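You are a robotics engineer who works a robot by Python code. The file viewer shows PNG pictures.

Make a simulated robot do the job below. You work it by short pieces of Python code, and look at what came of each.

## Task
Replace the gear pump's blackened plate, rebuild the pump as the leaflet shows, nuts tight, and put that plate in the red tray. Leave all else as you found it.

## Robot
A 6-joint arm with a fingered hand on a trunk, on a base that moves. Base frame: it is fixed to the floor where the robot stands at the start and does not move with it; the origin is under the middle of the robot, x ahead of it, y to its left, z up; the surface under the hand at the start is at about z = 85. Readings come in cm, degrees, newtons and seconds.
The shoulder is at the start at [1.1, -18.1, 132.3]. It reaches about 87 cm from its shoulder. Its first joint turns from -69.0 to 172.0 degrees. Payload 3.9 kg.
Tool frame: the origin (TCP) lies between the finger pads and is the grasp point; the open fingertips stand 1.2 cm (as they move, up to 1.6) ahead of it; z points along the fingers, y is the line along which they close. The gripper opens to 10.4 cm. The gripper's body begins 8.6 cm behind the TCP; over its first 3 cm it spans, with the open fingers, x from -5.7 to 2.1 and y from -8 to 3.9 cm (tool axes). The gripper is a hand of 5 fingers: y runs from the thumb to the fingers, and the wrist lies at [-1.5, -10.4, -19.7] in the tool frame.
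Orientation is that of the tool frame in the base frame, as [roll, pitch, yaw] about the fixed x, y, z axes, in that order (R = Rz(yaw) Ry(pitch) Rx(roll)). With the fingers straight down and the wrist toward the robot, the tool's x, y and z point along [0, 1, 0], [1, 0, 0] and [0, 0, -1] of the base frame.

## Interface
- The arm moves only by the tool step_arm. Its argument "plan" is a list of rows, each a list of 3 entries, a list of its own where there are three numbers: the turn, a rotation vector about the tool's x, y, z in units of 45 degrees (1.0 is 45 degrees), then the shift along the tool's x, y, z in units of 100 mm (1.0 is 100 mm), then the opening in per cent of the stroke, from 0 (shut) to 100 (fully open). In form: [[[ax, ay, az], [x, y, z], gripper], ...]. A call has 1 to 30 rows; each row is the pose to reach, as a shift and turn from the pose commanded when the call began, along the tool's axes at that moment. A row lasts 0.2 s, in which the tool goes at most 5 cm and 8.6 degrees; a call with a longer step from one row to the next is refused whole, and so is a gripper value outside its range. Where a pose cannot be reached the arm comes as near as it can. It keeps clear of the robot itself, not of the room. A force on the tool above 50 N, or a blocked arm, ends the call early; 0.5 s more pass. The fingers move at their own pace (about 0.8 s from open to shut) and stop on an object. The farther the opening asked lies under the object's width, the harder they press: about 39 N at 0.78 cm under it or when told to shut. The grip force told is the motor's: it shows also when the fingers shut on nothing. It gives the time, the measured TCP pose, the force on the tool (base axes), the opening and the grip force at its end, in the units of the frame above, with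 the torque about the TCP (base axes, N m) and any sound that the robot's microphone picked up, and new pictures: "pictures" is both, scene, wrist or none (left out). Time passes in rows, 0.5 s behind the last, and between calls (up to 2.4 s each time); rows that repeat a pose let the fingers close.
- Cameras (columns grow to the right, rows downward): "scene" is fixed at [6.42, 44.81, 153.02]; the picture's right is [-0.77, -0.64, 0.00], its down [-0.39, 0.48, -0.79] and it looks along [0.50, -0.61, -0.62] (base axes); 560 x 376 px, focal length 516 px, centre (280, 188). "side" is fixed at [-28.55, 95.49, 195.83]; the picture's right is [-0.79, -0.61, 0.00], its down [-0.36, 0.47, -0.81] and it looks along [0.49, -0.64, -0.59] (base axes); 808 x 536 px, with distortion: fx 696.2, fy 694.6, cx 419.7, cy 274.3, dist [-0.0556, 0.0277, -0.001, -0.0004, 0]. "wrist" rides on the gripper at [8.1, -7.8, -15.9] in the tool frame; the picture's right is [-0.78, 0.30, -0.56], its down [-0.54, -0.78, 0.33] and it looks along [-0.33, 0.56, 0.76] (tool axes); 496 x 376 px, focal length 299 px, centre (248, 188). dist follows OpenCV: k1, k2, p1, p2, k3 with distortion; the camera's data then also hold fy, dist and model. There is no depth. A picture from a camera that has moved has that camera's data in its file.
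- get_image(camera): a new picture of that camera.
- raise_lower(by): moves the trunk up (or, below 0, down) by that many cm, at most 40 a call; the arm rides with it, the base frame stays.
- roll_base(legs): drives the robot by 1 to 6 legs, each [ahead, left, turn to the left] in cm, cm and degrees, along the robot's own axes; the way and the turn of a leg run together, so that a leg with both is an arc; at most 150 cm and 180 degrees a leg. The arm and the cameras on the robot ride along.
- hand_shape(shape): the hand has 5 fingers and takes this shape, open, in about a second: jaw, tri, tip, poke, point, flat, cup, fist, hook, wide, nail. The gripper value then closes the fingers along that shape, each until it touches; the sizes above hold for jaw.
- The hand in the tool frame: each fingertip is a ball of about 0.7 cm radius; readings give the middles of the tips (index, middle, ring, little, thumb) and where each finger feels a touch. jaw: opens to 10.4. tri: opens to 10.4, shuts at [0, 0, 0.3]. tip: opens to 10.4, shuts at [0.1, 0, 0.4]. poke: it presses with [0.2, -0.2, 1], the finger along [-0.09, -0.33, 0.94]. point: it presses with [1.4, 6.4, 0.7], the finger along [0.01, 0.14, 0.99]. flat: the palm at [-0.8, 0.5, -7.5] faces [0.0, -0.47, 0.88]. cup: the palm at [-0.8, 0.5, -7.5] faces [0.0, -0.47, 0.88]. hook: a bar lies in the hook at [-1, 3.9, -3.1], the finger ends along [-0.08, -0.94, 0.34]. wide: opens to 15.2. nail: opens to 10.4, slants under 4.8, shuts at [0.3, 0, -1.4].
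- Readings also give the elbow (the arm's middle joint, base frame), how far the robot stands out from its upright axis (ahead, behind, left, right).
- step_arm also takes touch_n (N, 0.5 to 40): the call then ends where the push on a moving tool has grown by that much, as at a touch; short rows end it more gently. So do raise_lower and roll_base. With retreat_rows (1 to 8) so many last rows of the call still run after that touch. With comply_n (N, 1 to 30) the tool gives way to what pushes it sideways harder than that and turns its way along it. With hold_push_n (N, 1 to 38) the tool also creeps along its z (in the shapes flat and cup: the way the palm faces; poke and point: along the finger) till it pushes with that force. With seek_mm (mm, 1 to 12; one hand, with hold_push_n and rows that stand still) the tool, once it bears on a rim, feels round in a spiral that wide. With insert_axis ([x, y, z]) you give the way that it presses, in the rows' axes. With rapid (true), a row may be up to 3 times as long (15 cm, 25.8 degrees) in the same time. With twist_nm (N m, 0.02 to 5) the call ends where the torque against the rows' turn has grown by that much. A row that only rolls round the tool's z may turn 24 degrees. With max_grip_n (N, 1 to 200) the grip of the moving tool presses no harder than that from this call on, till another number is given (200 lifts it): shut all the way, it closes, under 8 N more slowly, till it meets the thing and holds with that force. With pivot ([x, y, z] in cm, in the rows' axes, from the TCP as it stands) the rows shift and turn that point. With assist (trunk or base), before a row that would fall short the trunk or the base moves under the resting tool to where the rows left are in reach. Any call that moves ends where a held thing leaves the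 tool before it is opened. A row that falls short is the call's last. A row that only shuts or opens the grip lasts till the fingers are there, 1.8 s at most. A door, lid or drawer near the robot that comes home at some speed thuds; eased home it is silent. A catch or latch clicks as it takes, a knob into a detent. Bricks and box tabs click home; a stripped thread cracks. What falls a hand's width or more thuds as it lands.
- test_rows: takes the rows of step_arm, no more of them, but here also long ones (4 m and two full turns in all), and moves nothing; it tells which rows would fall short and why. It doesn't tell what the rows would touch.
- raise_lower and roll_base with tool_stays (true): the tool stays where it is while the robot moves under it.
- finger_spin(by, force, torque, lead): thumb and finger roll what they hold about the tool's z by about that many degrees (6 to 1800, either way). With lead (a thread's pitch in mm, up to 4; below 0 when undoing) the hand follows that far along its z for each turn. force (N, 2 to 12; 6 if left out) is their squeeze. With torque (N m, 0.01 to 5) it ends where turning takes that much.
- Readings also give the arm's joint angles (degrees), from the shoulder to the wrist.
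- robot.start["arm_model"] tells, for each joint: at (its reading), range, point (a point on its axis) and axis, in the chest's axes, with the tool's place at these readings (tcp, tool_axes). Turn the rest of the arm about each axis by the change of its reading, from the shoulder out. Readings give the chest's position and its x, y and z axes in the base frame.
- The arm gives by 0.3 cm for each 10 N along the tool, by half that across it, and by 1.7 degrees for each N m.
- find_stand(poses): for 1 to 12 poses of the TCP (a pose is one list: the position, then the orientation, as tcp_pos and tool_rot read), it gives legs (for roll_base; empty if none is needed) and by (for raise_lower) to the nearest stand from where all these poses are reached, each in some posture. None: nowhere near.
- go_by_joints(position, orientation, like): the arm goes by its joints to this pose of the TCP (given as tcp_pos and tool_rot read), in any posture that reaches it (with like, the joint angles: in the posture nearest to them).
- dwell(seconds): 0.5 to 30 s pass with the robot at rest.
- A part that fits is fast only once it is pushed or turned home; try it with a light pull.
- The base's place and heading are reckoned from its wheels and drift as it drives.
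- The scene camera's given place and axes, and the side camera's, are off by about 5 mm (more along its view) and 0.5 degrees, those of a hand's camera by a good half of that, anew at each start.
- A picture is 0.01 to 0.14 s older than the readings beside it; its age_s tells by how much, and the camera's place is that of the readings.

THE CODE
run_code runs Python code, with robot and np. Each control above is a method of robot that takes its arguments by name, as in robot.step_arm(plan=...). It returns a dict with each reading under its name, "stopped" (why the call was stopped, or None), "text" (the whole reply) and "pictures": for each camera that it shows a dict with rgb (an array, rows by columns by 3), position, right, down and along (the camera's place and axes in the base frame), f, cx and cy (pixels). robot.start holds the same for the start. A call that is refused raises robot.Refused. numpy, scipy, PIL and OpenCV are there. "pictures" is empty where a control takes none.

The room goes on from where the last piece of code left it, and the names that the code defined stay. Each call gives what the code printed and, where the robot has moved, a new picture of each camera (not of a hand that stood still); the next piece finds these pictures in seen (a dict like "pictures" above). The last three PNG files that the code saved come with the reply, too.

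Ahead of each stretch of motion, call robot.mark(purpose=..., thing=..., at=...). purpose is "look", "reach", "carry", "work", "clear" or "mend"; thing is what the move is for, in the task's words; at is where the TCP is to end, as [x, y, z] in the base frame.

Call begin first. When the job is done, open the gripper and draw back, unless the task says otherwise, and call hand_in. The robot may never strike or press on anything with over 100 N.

Request:
begin()

```text
The code runs in /workdir/runs/start0.
t: 0.0
tcp_pos: [46.97, -34.34, 106.46]
tool_rot: [-179.8, -0.2, 90.1]
ft_force: [-0.3, 0.4, 0.2]
torque: [0.0, 0.03, -0.02]
grip_width: 10.38
grip_force: 0.0
shape: jaw
fingertips: [[0.68, 5.79, 0.31], [-1.13, 5.93, 0.4], [-2.85, 5.93, 0.05], [-4.32, 5.73, -1.83], [-0.02, -5.84, 0.23]]
joint angles: [-34.9, 119.5, 0.0, 121.7, 35.9, -27.3, 87.8]
elbow: [13.08, -46.71, 143.85]
trunk travel left (down, up): [-42.5, 3.2]
robot x, y, heading: [-0.22, -0.31, 0.0]
stands out: [54.5, 28.4, 28.4, 55.4]
chest position: [-2.81, -0.49, 132.18]
chest axes: [[1.0, 0.0, -0.0041], [0.0, 1.0, 0.0036], [0.0041, -0.0036, 1.0]]
at 0 s; pictures: scene, wrist, side
```

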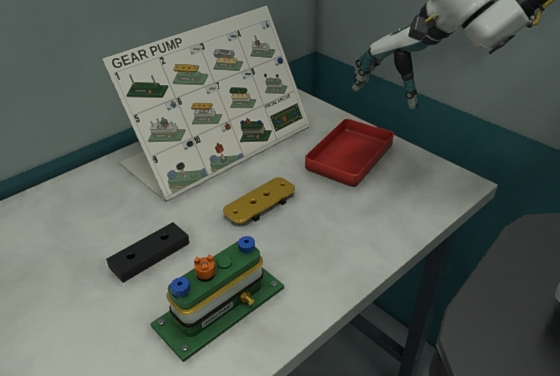

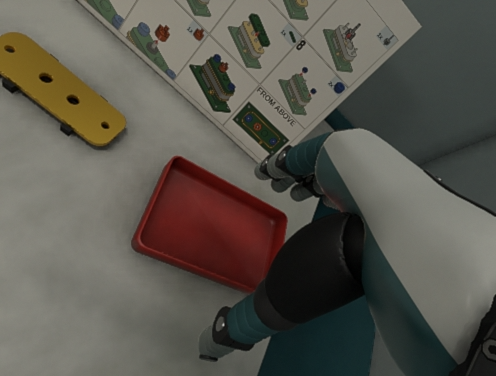

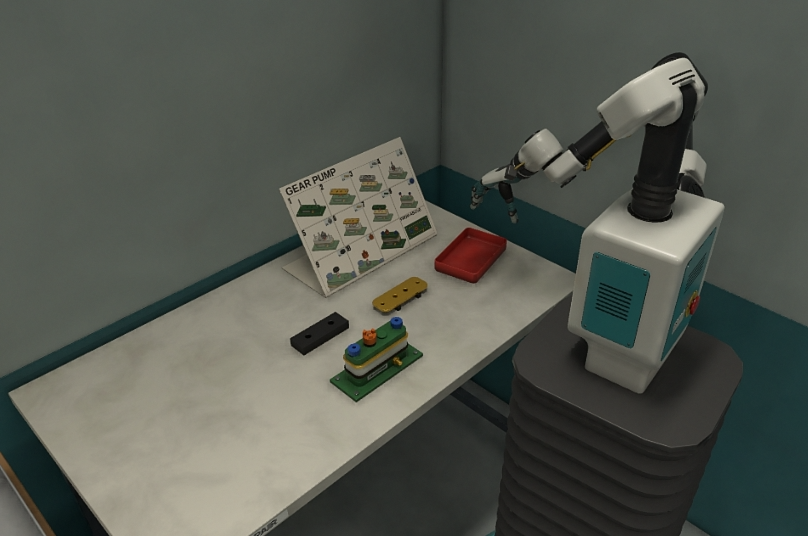

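```python
import numpy as np, cv2
from PIL import Image
print(robot.start.keys())
print({k:v for k,v in robot.start.items() if k not in('pictures','text')})
P=robot.start['pictures']
for k,v in P.items():
    print(k,{a:b for a,b in v.items() if a!='rgb'})
def crop(pic,box,s,name):
    im=Image.fromarray(pic['rgb'] if isinstance(pic,dict) else pic).crop(box)
    im=im.resize((int(im.width*s),int(im.height*s)),Image.BICUBIC); im.save(name)
crop(P['scene'],(95,0,320,205),5,'a.png')
crop(P['scene'],(95,165,320,370),5,'b.png')
crop(P['wrist'],(60,0,430,190),3.5,'c.png')
```

```text
dict_keys(['stopped', 'text', 't', 'tcp_pos', 'tool_rot', 'ft_force', 'torque', 'grip_width', 'grip_force', 'shape', 'fingertips', 'joint angles', 'elbow', 'trunk travel left (down, up)', 'robot x, y, heading', 'stands out', 'chest position', 'chest axes', 'pictures', 'arm_model'])
{'stopped': None, 't': 0.0, 'tcp_pos': [46.97, -34.34, 106.46], 'tool_rot': [-179.8, -0.2, 90.1], 'ft_force': [-0.3, 0.4, 0.2], 'torque': [0.0, 0.03, -0.02], 'grip_width': 10.38, 'grip_force': 0.0, 'shape': 'jaw', 'fingertips': [[0.68, 5.79, 0.31], [-1.13, 5.93, 0.4], [-2.85, 5.93, 0.05], [-4.32, 5.73, -1.83], [-0.02, -5.84, 0.23]], 'joint angles': [-34.9, 119.5, 0.0, 121.7, 35.9, -27.3, 87.8], 'elbow': [13.08, -46.71, 143.85], 'trunk travel left (down, up)': [-42.5, 3.2], 'robot x, y, heading': [-0.22, -0.31, 0.0], 'stands out': [54.5, 28.4, 28.4, 55.4], 'chest position': [-2.81, -0.49, 132.18], 'chest axes': [[1.0, 0.0, -0.0041], [0.0, 1.0, 0.0036], [0.0041, -0.0036, 1.0]], 'arm_model': {'at': [-34.87, 119.45, 0.0, 121.73, 35.88, -27.35, 87.84], 'range': [[-66.0, 170.0], [-23.0, 147.0], [0.0, 0.0], [2.0, 144.0], [-164.0, 164.0], [-115.0, 115.0], [-172.0, 172.0]], 'point': [[3.92, -10.68, 0.15], [3.92, -17.65, 0.17],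 [6.71, -26.28, 4.21], [15.67, -46.42, 11.93], [23.01, -44.22, 5.28], [39.27, -35.04, -5.41], [42.59, -35.07, -9.79]], 'axis': [[0.0, -1.0, 0.0036], [-0.8208, 0.0021, 0.5712], [0.0, 0.0, 0.0], [0.4974, 0.4943, 0.7129], [0.5505, 0.4553, -0.6997], [0.796, -0.0335, 0.6044], [0.6046, -0.0043, -0.7965]], 'slides': [False, False, False, False, False, False, False], 'tcp': [49.78, -33.65, -25.11], 'tool_axes': [[-0.0007, 1.0, -0.0059], [1.0, 0.0007, 0.0035], [0.0035, -0.0059, -1.0]]}}
scene {'position': array([  6.42,  44.81, 153.02]), 'right': array([-0.7711, -0.6367,  0.    ]), 'down': array([-0.3926,  0.4756, -0.7872]), 'along': array([ 0.5012, -0.607 , -0.6167]), 'f': 516.5, 'cx': 280.0, 'cy': 188.0, 'age_s': 0.045}
wrist {'position': array([ 39.03, -26.17, 122.68]), 'right': array([ 0.2984, -0.7761,  0.5556]), 'down': array([-0.7771, -0.5355, -0.3307]), 'along': array([ 0.5541, -0.3331, -0.7628]), 'f': 299.0, 'cx': 248.0, 'cy': 188.0, 'age_s': 0.046}
side {'position': array([-28.55,  95.49, 195.83]), 'right': array([-0.7945, -0.6072,  0.    ]), 'down': array([-0.3559,  0.4657, -0.8102]), 'along': array([ 0.492 , -0.6437, -0.5861]), 'f': 696.2, 'cx': 419.7, 'cy': 274.3, 'fy': 694.6, 'dist': array([-0.0556,  0.0277, -0.001 , -0.0004,  0.    ]), 'model': 'radial', 'age_s': 0.048}
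at 0 s; pictures: a.png, b.png, c.png
```

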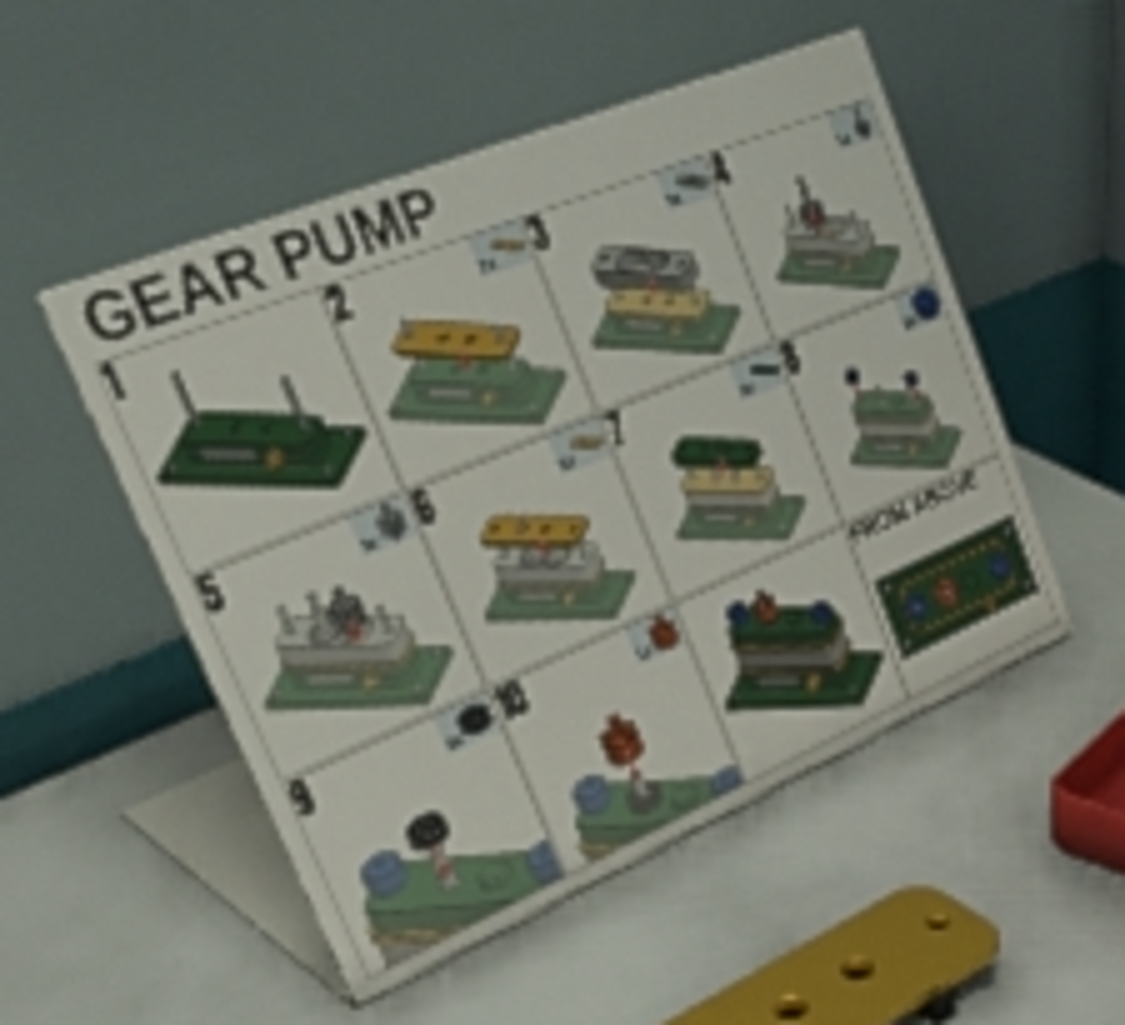

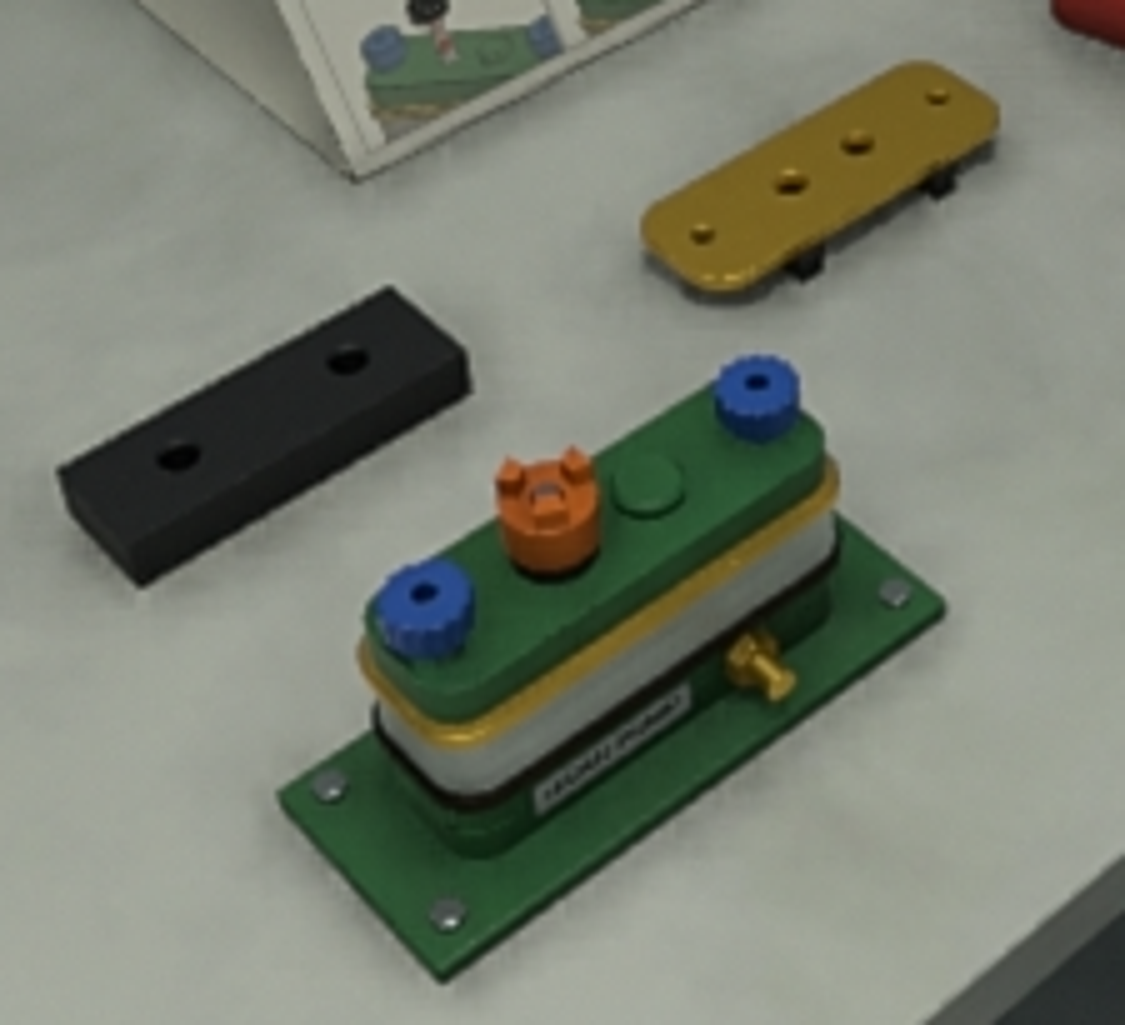

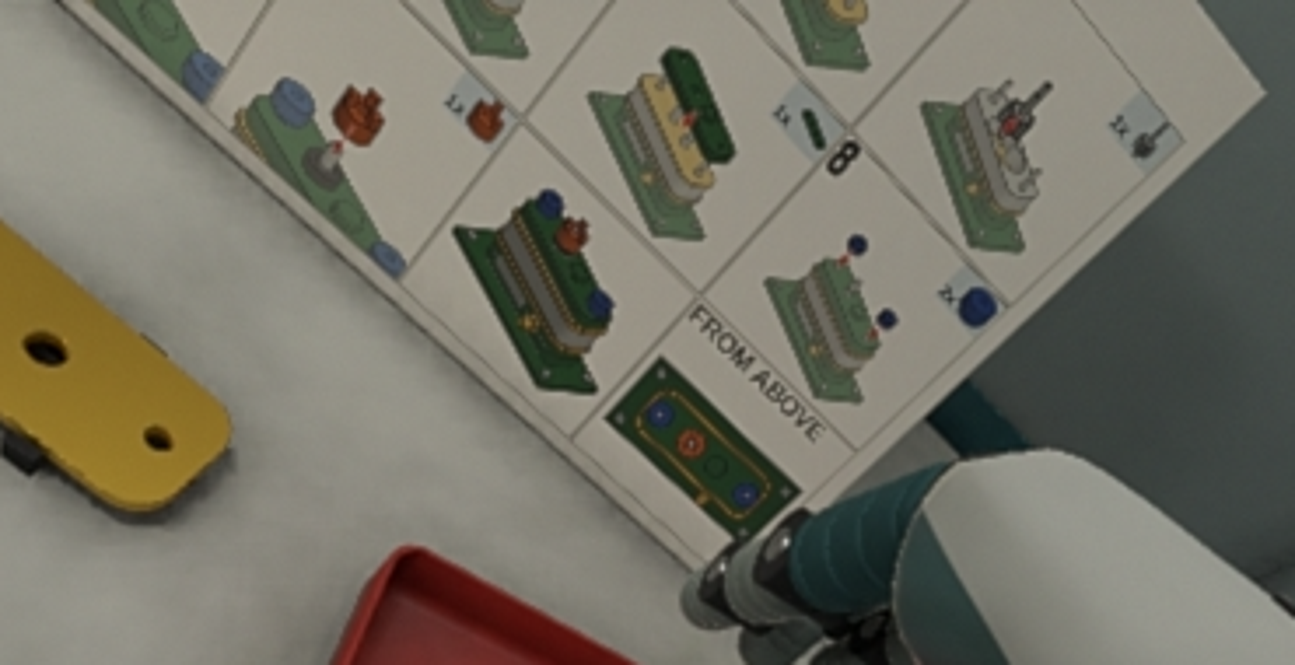

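```python
def grab(cam,n=6):
    ims=[];
    for i in range(n):
        r=robot.get_image(camera=cam)
        p=r['pictures'][cam]; ims.append(p['rgb'].astype(float))
    p=dict(p); p['rgb']=np.clip(np.mean(ims,0),0,255).astype(np.uint8); p['f32']=np.mean(ims,0)
    return p
S0=grab('scene',10); D0=grab('side',10); W0=grab('wrist',6)
def crop(pic,box,s,name,gain=1.0,grid=None,gamma=1.0):
    a=pic.get('f32',pic['rgb']) if isinstance(pic,dict) else pic
    a=np.asarray(a,float)[box[1]:box[3],box[0]:box[2]]
    a=cv2.resize(a,None,fx=s,fy=s,interpolation=cv2.INTER_CUBIC)
    a=np.clip(255*(np.clip(a,0,255)/255)**gamma*gain,0,255).astype(np.uint8).copy()
    if grid:
        for x in range((box[0]//grid+1)*grid,box[2],grid):
            X=int((x-box[0]+0.5)*s); cv2.line(a,(X,0),(X,8),(255,255,0),1); cv2.putText(a,str(x),(X-12,20),0,0.4,(255,255,0),1)
        for y in range((box[1]//grid+1)*grid,box[3],grid):
            Y=int((y-box[1]+0.5)*s); cv2.line(a,(0,Y),(8,Y),(255,255,0),1); cv2.putText(a,str(y),(10,Y+4),0,0.4,(255,255,0),1)
    if name: Image.fromarray(a).save(name)
    return a
crop(S0,(145,228,295,368),8,'a.png',1.4,10)
crop(D0,(280,270,440,405),7,'b.png',1.4,10)
crop(D0,(275,130,445,300),7,'c.png',1.4,10)
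```

```text
at 0 s; pictures: a.png, b.png, c.png
```

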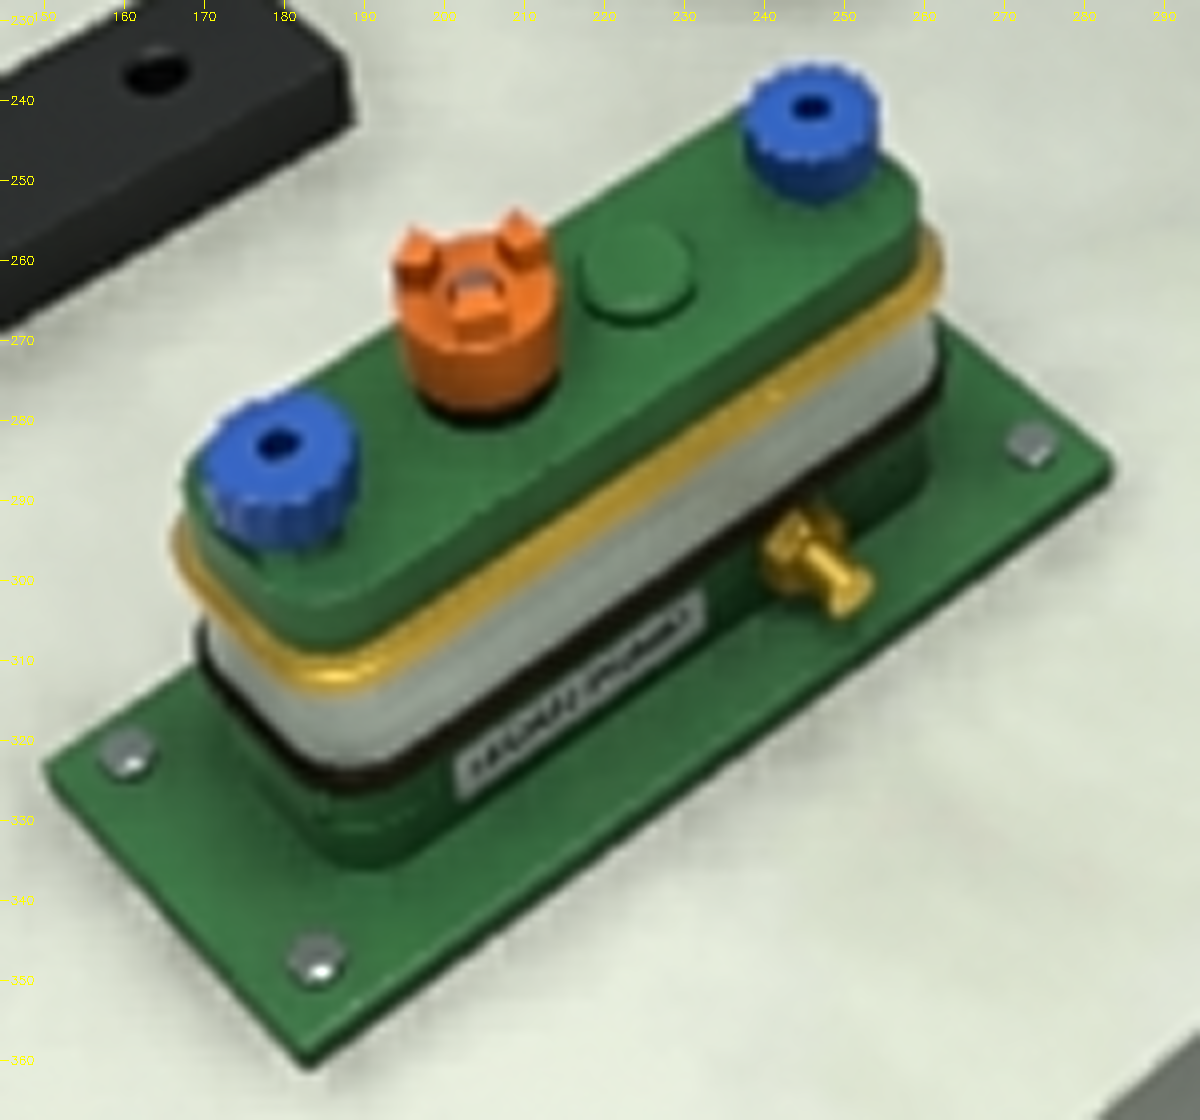

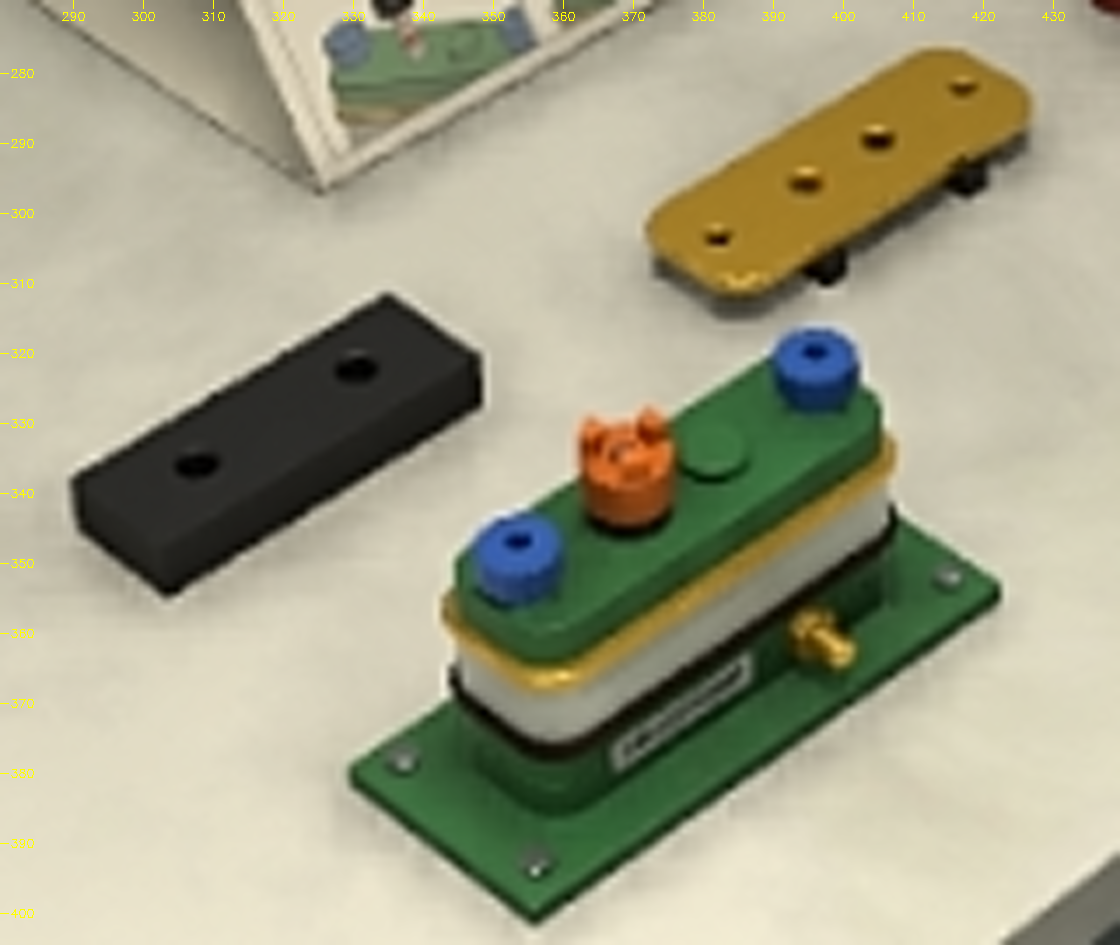

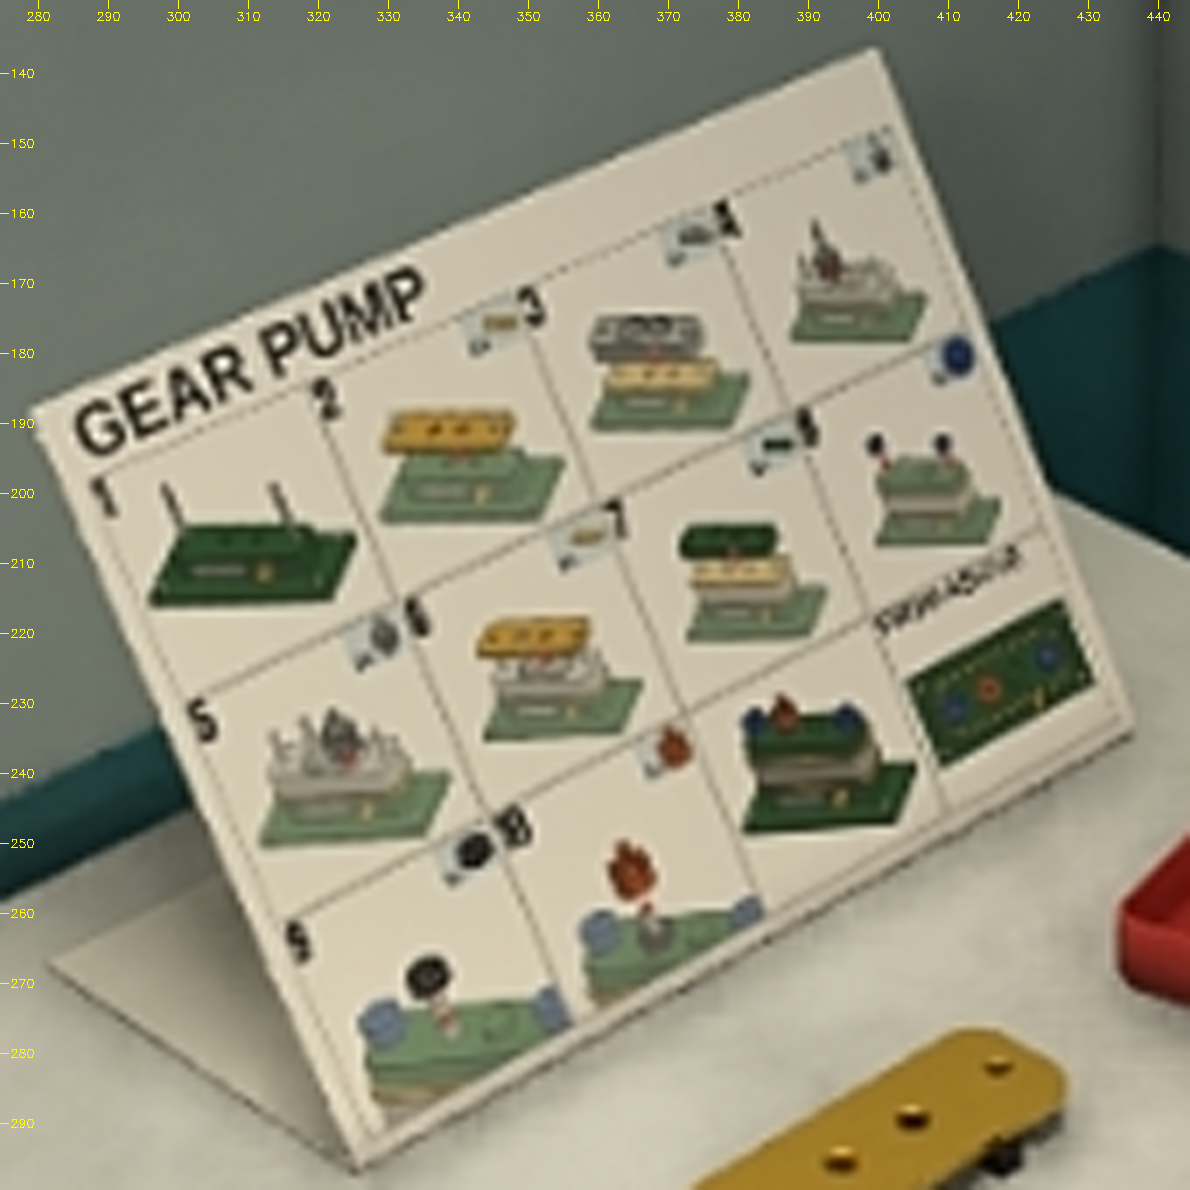

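```python
from scipy.spatial.transform import Rotation as Rot
from scipy.optimize import least_squares
np.set_printoptions(precision=2,suppress=True,linewidth=160)
def camR(c): return np.array([c['right'],c['down'],c['along']],float)
def proj(c,X):
    X=np.atleast_2d(np.array(X,float)); q=(X-np.array(c['position']))@camR(c).T
    x=q[:,0]/q[:,2]; y=q[:,1]/q[:,2]
    if 'dist' in c:
        k1,k2,p1,p2,k3=c['dist']; r2=x*x+y*y; g=1+k1*r2+k2*r2*r2
        x,y=x*g+2*p1*x*y+p2*(r2+2*x*x), y*g+p1*(r2+2*y*y)+2*p2*x*y
    return np.stack([c['cx']+c['f']*x,c['cy']+c.get('fy',c['f'])*y],1)
def ray(c,uv):
    x=(uv[0]-c['cx'])/c['f']; y=(uv[1]-c['cy'])/c.get('fy',c['f'])
    if 'dist' in c:
        x,y=cv2.undistortPoints(np.array([[[x,y]]],float),np.eye(3),np.array(c['dist'],float))[0,0]
    d=np.array([x,y,1.])@camR(c); return d/np.linalg.norm(d)
def onz(c,uv,z):
    d=ray(c,uv); p=np.array(c['position'],float); return p+d*(z-p[2])/d[2]
def tri(obs):
    A=np.zeros((3,3)); b=np.zeros(3)
    for c,uv in obs:
        d=ray(c,uv); M=np.eye(3)-np.outer(d,d); A+=M; b+=M@np.array(c['position'],float)
    X=np.linalg.solve(A,b); return X,[np.round(proj(c,X)[0]-uv,1).tolist() for c,uv in obs]
def uvc(box,s,x,y): return (box[0]+x/s-0.5,box[1]+y/s-0.5)
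sa=lambda x,y:uvc((145,228),8,x,y); sb=lambda x,y:uvc((280,270),7,x,y)
pts={'nutL':((278,443),(518,541)),'nutR':((811,107),(815,351)),'coup':((473,285),(623,452)),'boss':((636,265),(712,447)),
'bolt1':((128,752),(403,757)),'bolt2':((317,957),(535,861)),'bolt3':((1032,442),(949,575)),'c2':((307,1070),(534,925))}
for k,(a,b) in pts.items():
    print(k,tri([(S0,sa(*a)),(D0,sb(*b))]),onz(S0,sa(*a),85.7),onz(D0,sb(*b),85.7))
def rect(c,quad,name,W=1400,H=1000):
    M=cv2.getPerspectiveTransform(np.float32([[0,0],[W,0],[W,H],[0,H]]),np.float32(quad))
    a=cv2.warpPerspective(c['f32'],M,(W,H),flags=cv2.INTER_CUBIC|cv2.WARP_INVERSE_MAP)
    Image.fromarray(np.clip(a*1.5,0,255).astype(np.uint8)).save(name)
rect(S0,[(102.5,58),(266.5,5),(308.5,126),(166,200)],'a.png')
crop(W0,(0,20,140,160),7,'b.png',1.5,10)
crop(S0,(100,170,305,285),6,'c.png',1.4,10)
```

```text
nutL (array([51.45, 14.24, 94.27]), [[-1.1, -1.2], [0.8, 0.8]]) [57.66  9.84 85.7 ] [58.54  7.29 85.7 ]
nutR (array([50.44,  0.74, 93.57]), [[-1.4, -1.1], [1.0, 0.8]]) [55.85 -5.03 85.7 ] [56.91 -6.63 85.7 ]
coup (array([51.46,  9.21, 94.46]), [[-1.2, -1.2], [0.8, 0.8]]) [57.8   3.96 85.7 ] [58.73  1.65 85.7 ]
boss (array([50.9 ,  5.52, 92.43]), [[-1.4, -1.2], [1.0, 0.8]]) [55.43  1.21 85.7 ] [56.47 -0.42 85.7 ]
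bolt1 (array([54.71, 16.86, 85.01]), [[-1.3, -1.2], [0.9, 0.8]]) [53.87 17.17 85.7 ] [54.55 17.28 85.7 ]
bolt2 (array([48.14, 17.79, 85.13]), [[-1.7, -1.2], [1.2, 0.8]]) [47.43 17.99 85.7 ] [48.11 18.17 85.7 ]
bolt3 (array([45.71, -0.47, 85.51]), [[-2.0, -0.6], [1.5, 0.4]]) [45.24 -0.45 85.7 ] [45.96 -0.21 85.7 ]
c2 (array([46.95, 19.25, 84.23]), [[-1.7, -1.1], [1.2, 0.7]]) [45.75 19.76 85.7 ] [46.31 20.25 85.7 ]
at 0 s; pictures: a.png, b.png, c.png
```

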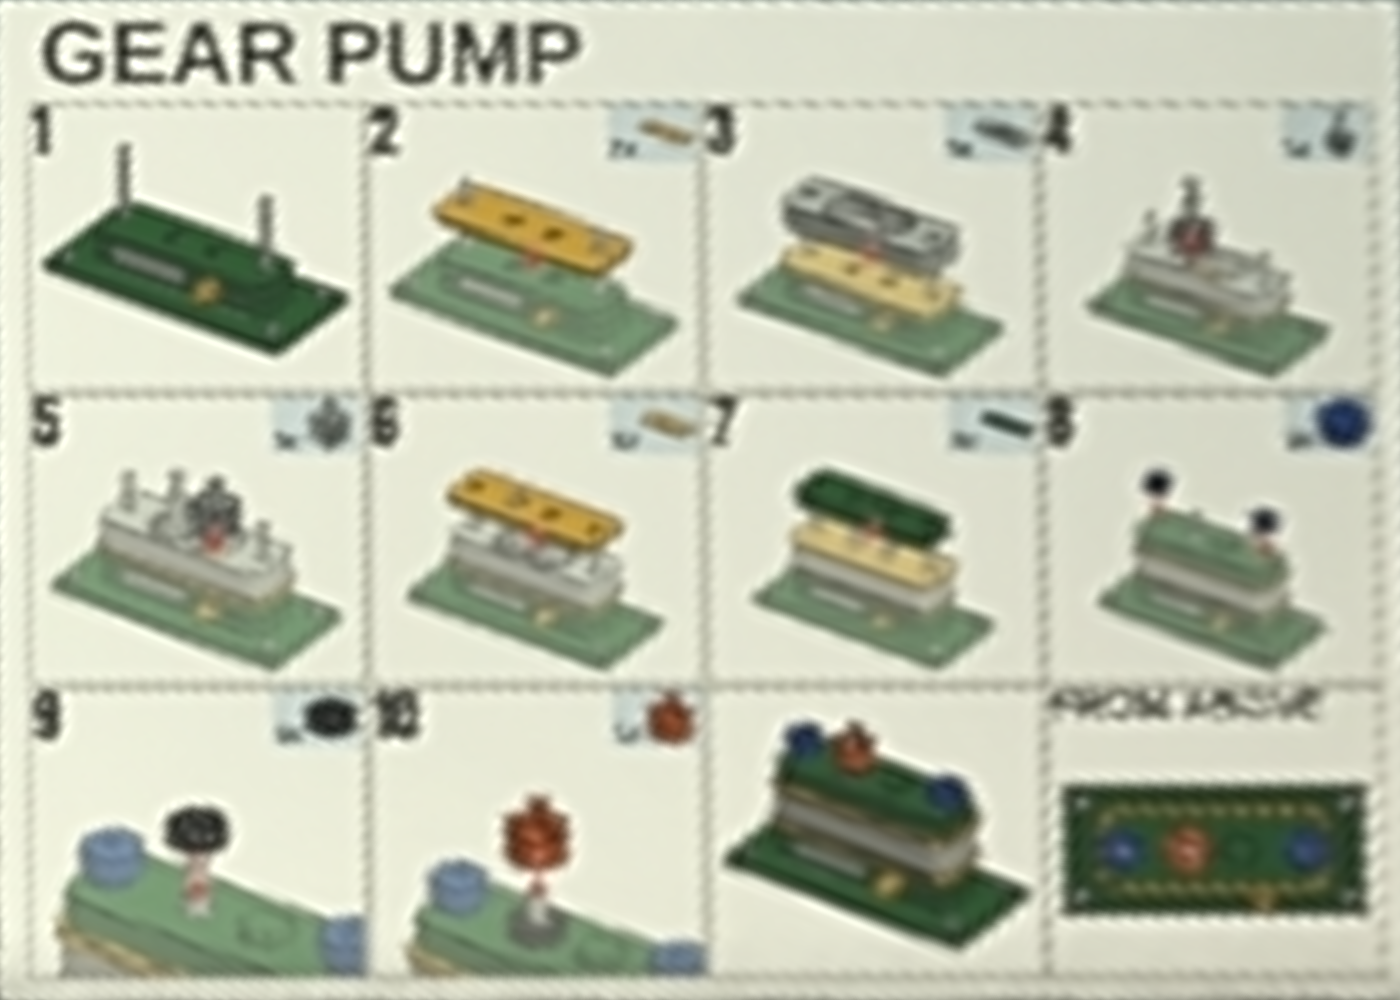

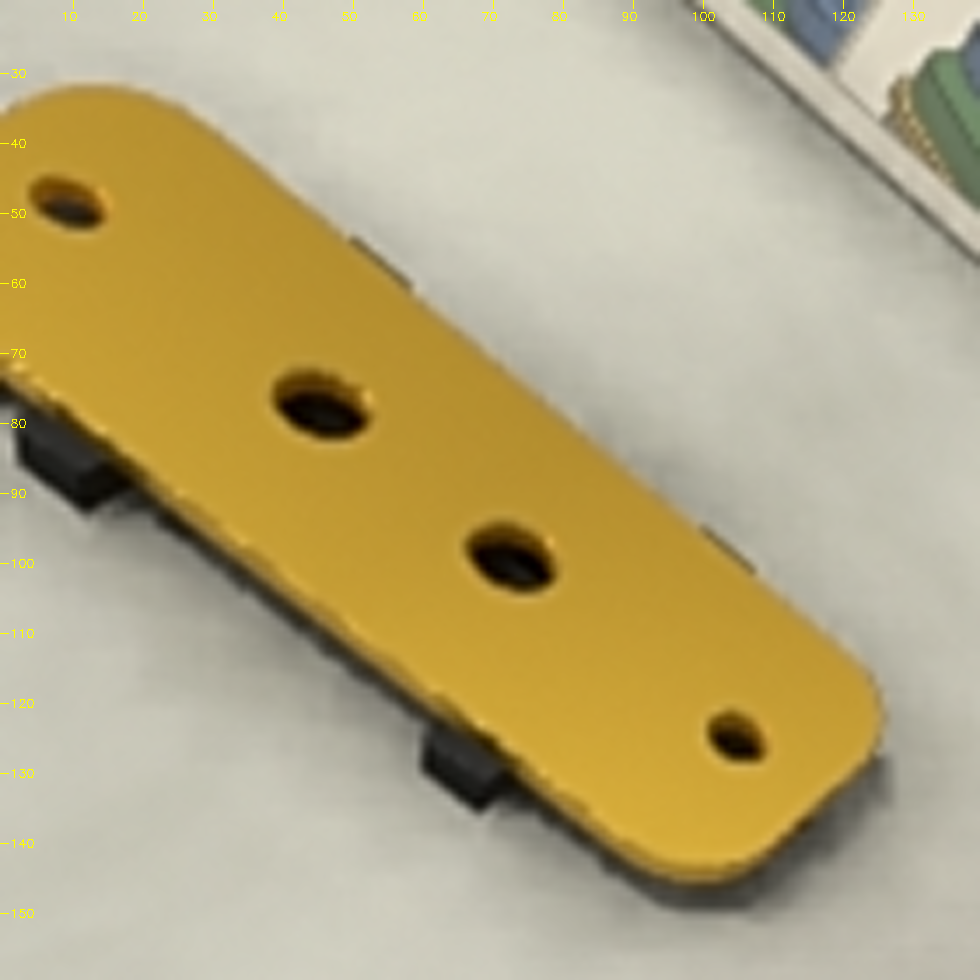

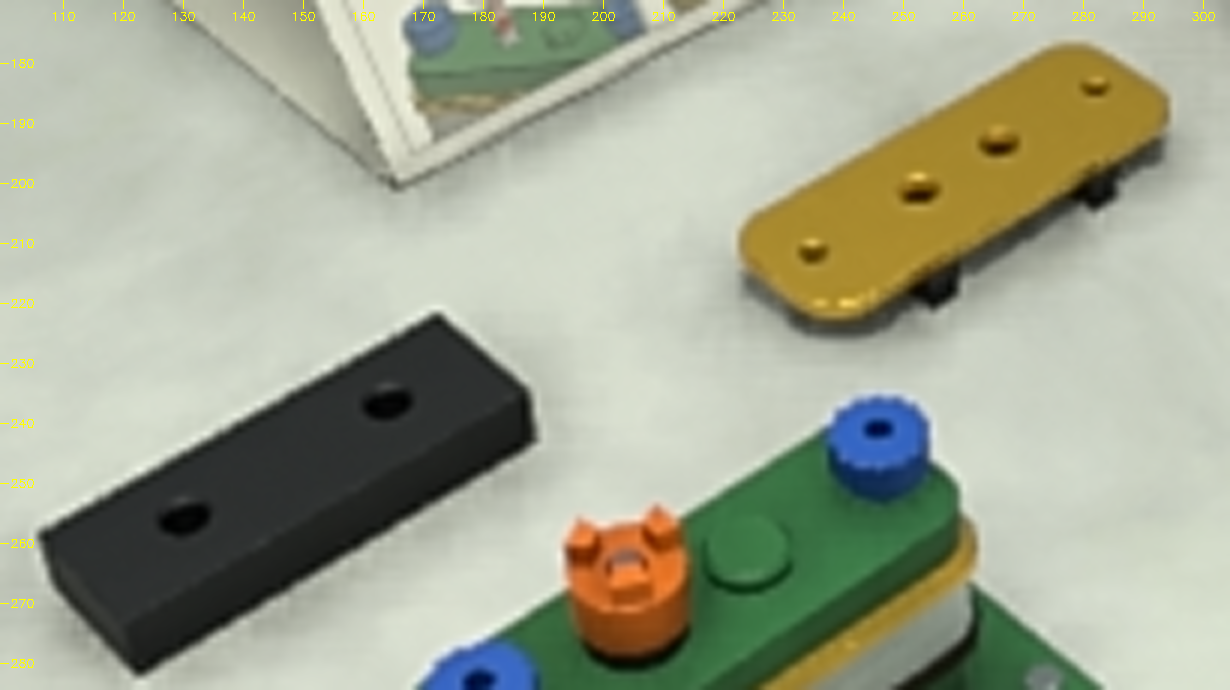

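```python
def ortho(c,x0,x1,y0,y1,z,s,name=None,gain=1.4,step=5,ret=False):
    # up = +x, left = +y ; s px per cm
    H=int((x1-x0)*s); W=int((y1-y0)*s)
    xs=x1-(np.arange(H)+.5)/s; ys=y1-(np.arange(W)+.5)/s
    X,Y=np.meshgrid(xs,ys,indexing='ij')
    uv=proj(c,np.stack([X.ravel(),Y.ravel(),np.full(X.size,z)],1)).reshape(H,W,2).astype(np.float32)
    src=np.asarray(c.get('f32',c['rgb']),np.float32)
    a=cv2.remap(src,uv[...,0],uv[...,1],cv2.INTER_CUBIC)
    if ret: return a
    a=np.clip(a*gain,0,255).astype(np.uint8).copy()
    for x in np.arange(np.ceil(x0/step)*step,x1,step):
        r=int((x1-x)*s); cv2.line(a,(0,r),(10,r),(255,255,0),1); cv2.putText(a,'%g'%x,(12,r+4),0,0.4,(255,255,0),1)
        for y in np.arange(np.ceil(y0/step)*step,y1,step):
            cv2.circle(a,(int((y1-y)*s),r),1,(255,0,255),-1)
    for y in np.arange(np.ceil(y0/step)*step,y1,step):
        q=int((y1-y)*s); cv2.line(a,(q,0),(q,10),(255,255,0),1); cv2.putText(a,'%g'%y,(q-8,22),0,0.4,(255,255,0),1)
    if name: Image.fromarray(a).save(name)
    return a
ortho(S0,25,100,-55,50,85,11,'a.png');ortho(D0,25,100,-55,50,85,11,'b.png')
sc=lambda x,y:uvc((100,170),6,x,y); wb=lambda x,y:uvc((0,20),7,x,y)
for a,b,c in zip([(812,250),(919,187),(998,141),(1095,86)],[(718,236),(806,181),(877,138),(963,87)],[(68,202),(322,404),(511,557),(736,737)]):
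    print(tri([(S0,sc(*a)),(D0,sb(*b)),(W0,wb(*c))]), tri([(S0,sc(*a)),(W0,wb(*c))])[0])
for a,b in zip([(184,517),(387,401)],[(197,465),(356,369)]): print('holder',tri([(S0,sc(*a)),(D0,sb(*b))]),onz(S0,sc(*a),87))
R=[180,0,90]
for ps in ([[51,7,95]+R,[51,14,95]+R,[66,15,90]+R,[58,-12,87]+R,[53,-30,88]+R],[[51,7,95]+R,[51,14,95]+R,[58,-12,87]+R,[53,-30,88]+R]):
    print(robot.find_stand(poses=ps)['text'])
```

```text
(array([61.98, -8.15, 87.46]), [[-1.7, 0.5], [1.8, 0.1], [1.0, -1.4]]) [61.63 -8.3  87.67]
(array([ 61.42, -12.61,  87.53]), [[-2.1, 0.7], [2.1, 0.0], [1.1, -1.5]]) [ 60.98 -12.76  87.82]
(array([ 60.94, -16.13,  87.56]), [[-1.8, 0.6], [2.0, 0.1], [1.0, -1.7]]) [ 60.52 -16.25  87.84]
(array([ 60.34, -20.56,  87.58]), [[-1.8, 0.6], [2.0, 0.1], [0.9, -1.6]]) [ 59.92 -20.64  87.88]
holder (array([70.19, 10.77, 85.13]), [[-0.5, -0.9], [0.3, 0.7]]) [68.19 11.79 87.  ]
holder (array([70.09,  2.98, 84.35]), [[-0.4, -0.8], [0.3, 0.6]]) [67.4   4.69 87.  ]
legs: [[7.5, 30.0, 0.0], [0.0, 0.0, 15.0]]
by: 0.0
legs: [[-7.5, 7.5, 0.0], [0.0, 0.0, 30.0]]
by: 0.0
at 0 s; pictures: scene, wrist, side, a.png, b.png
```

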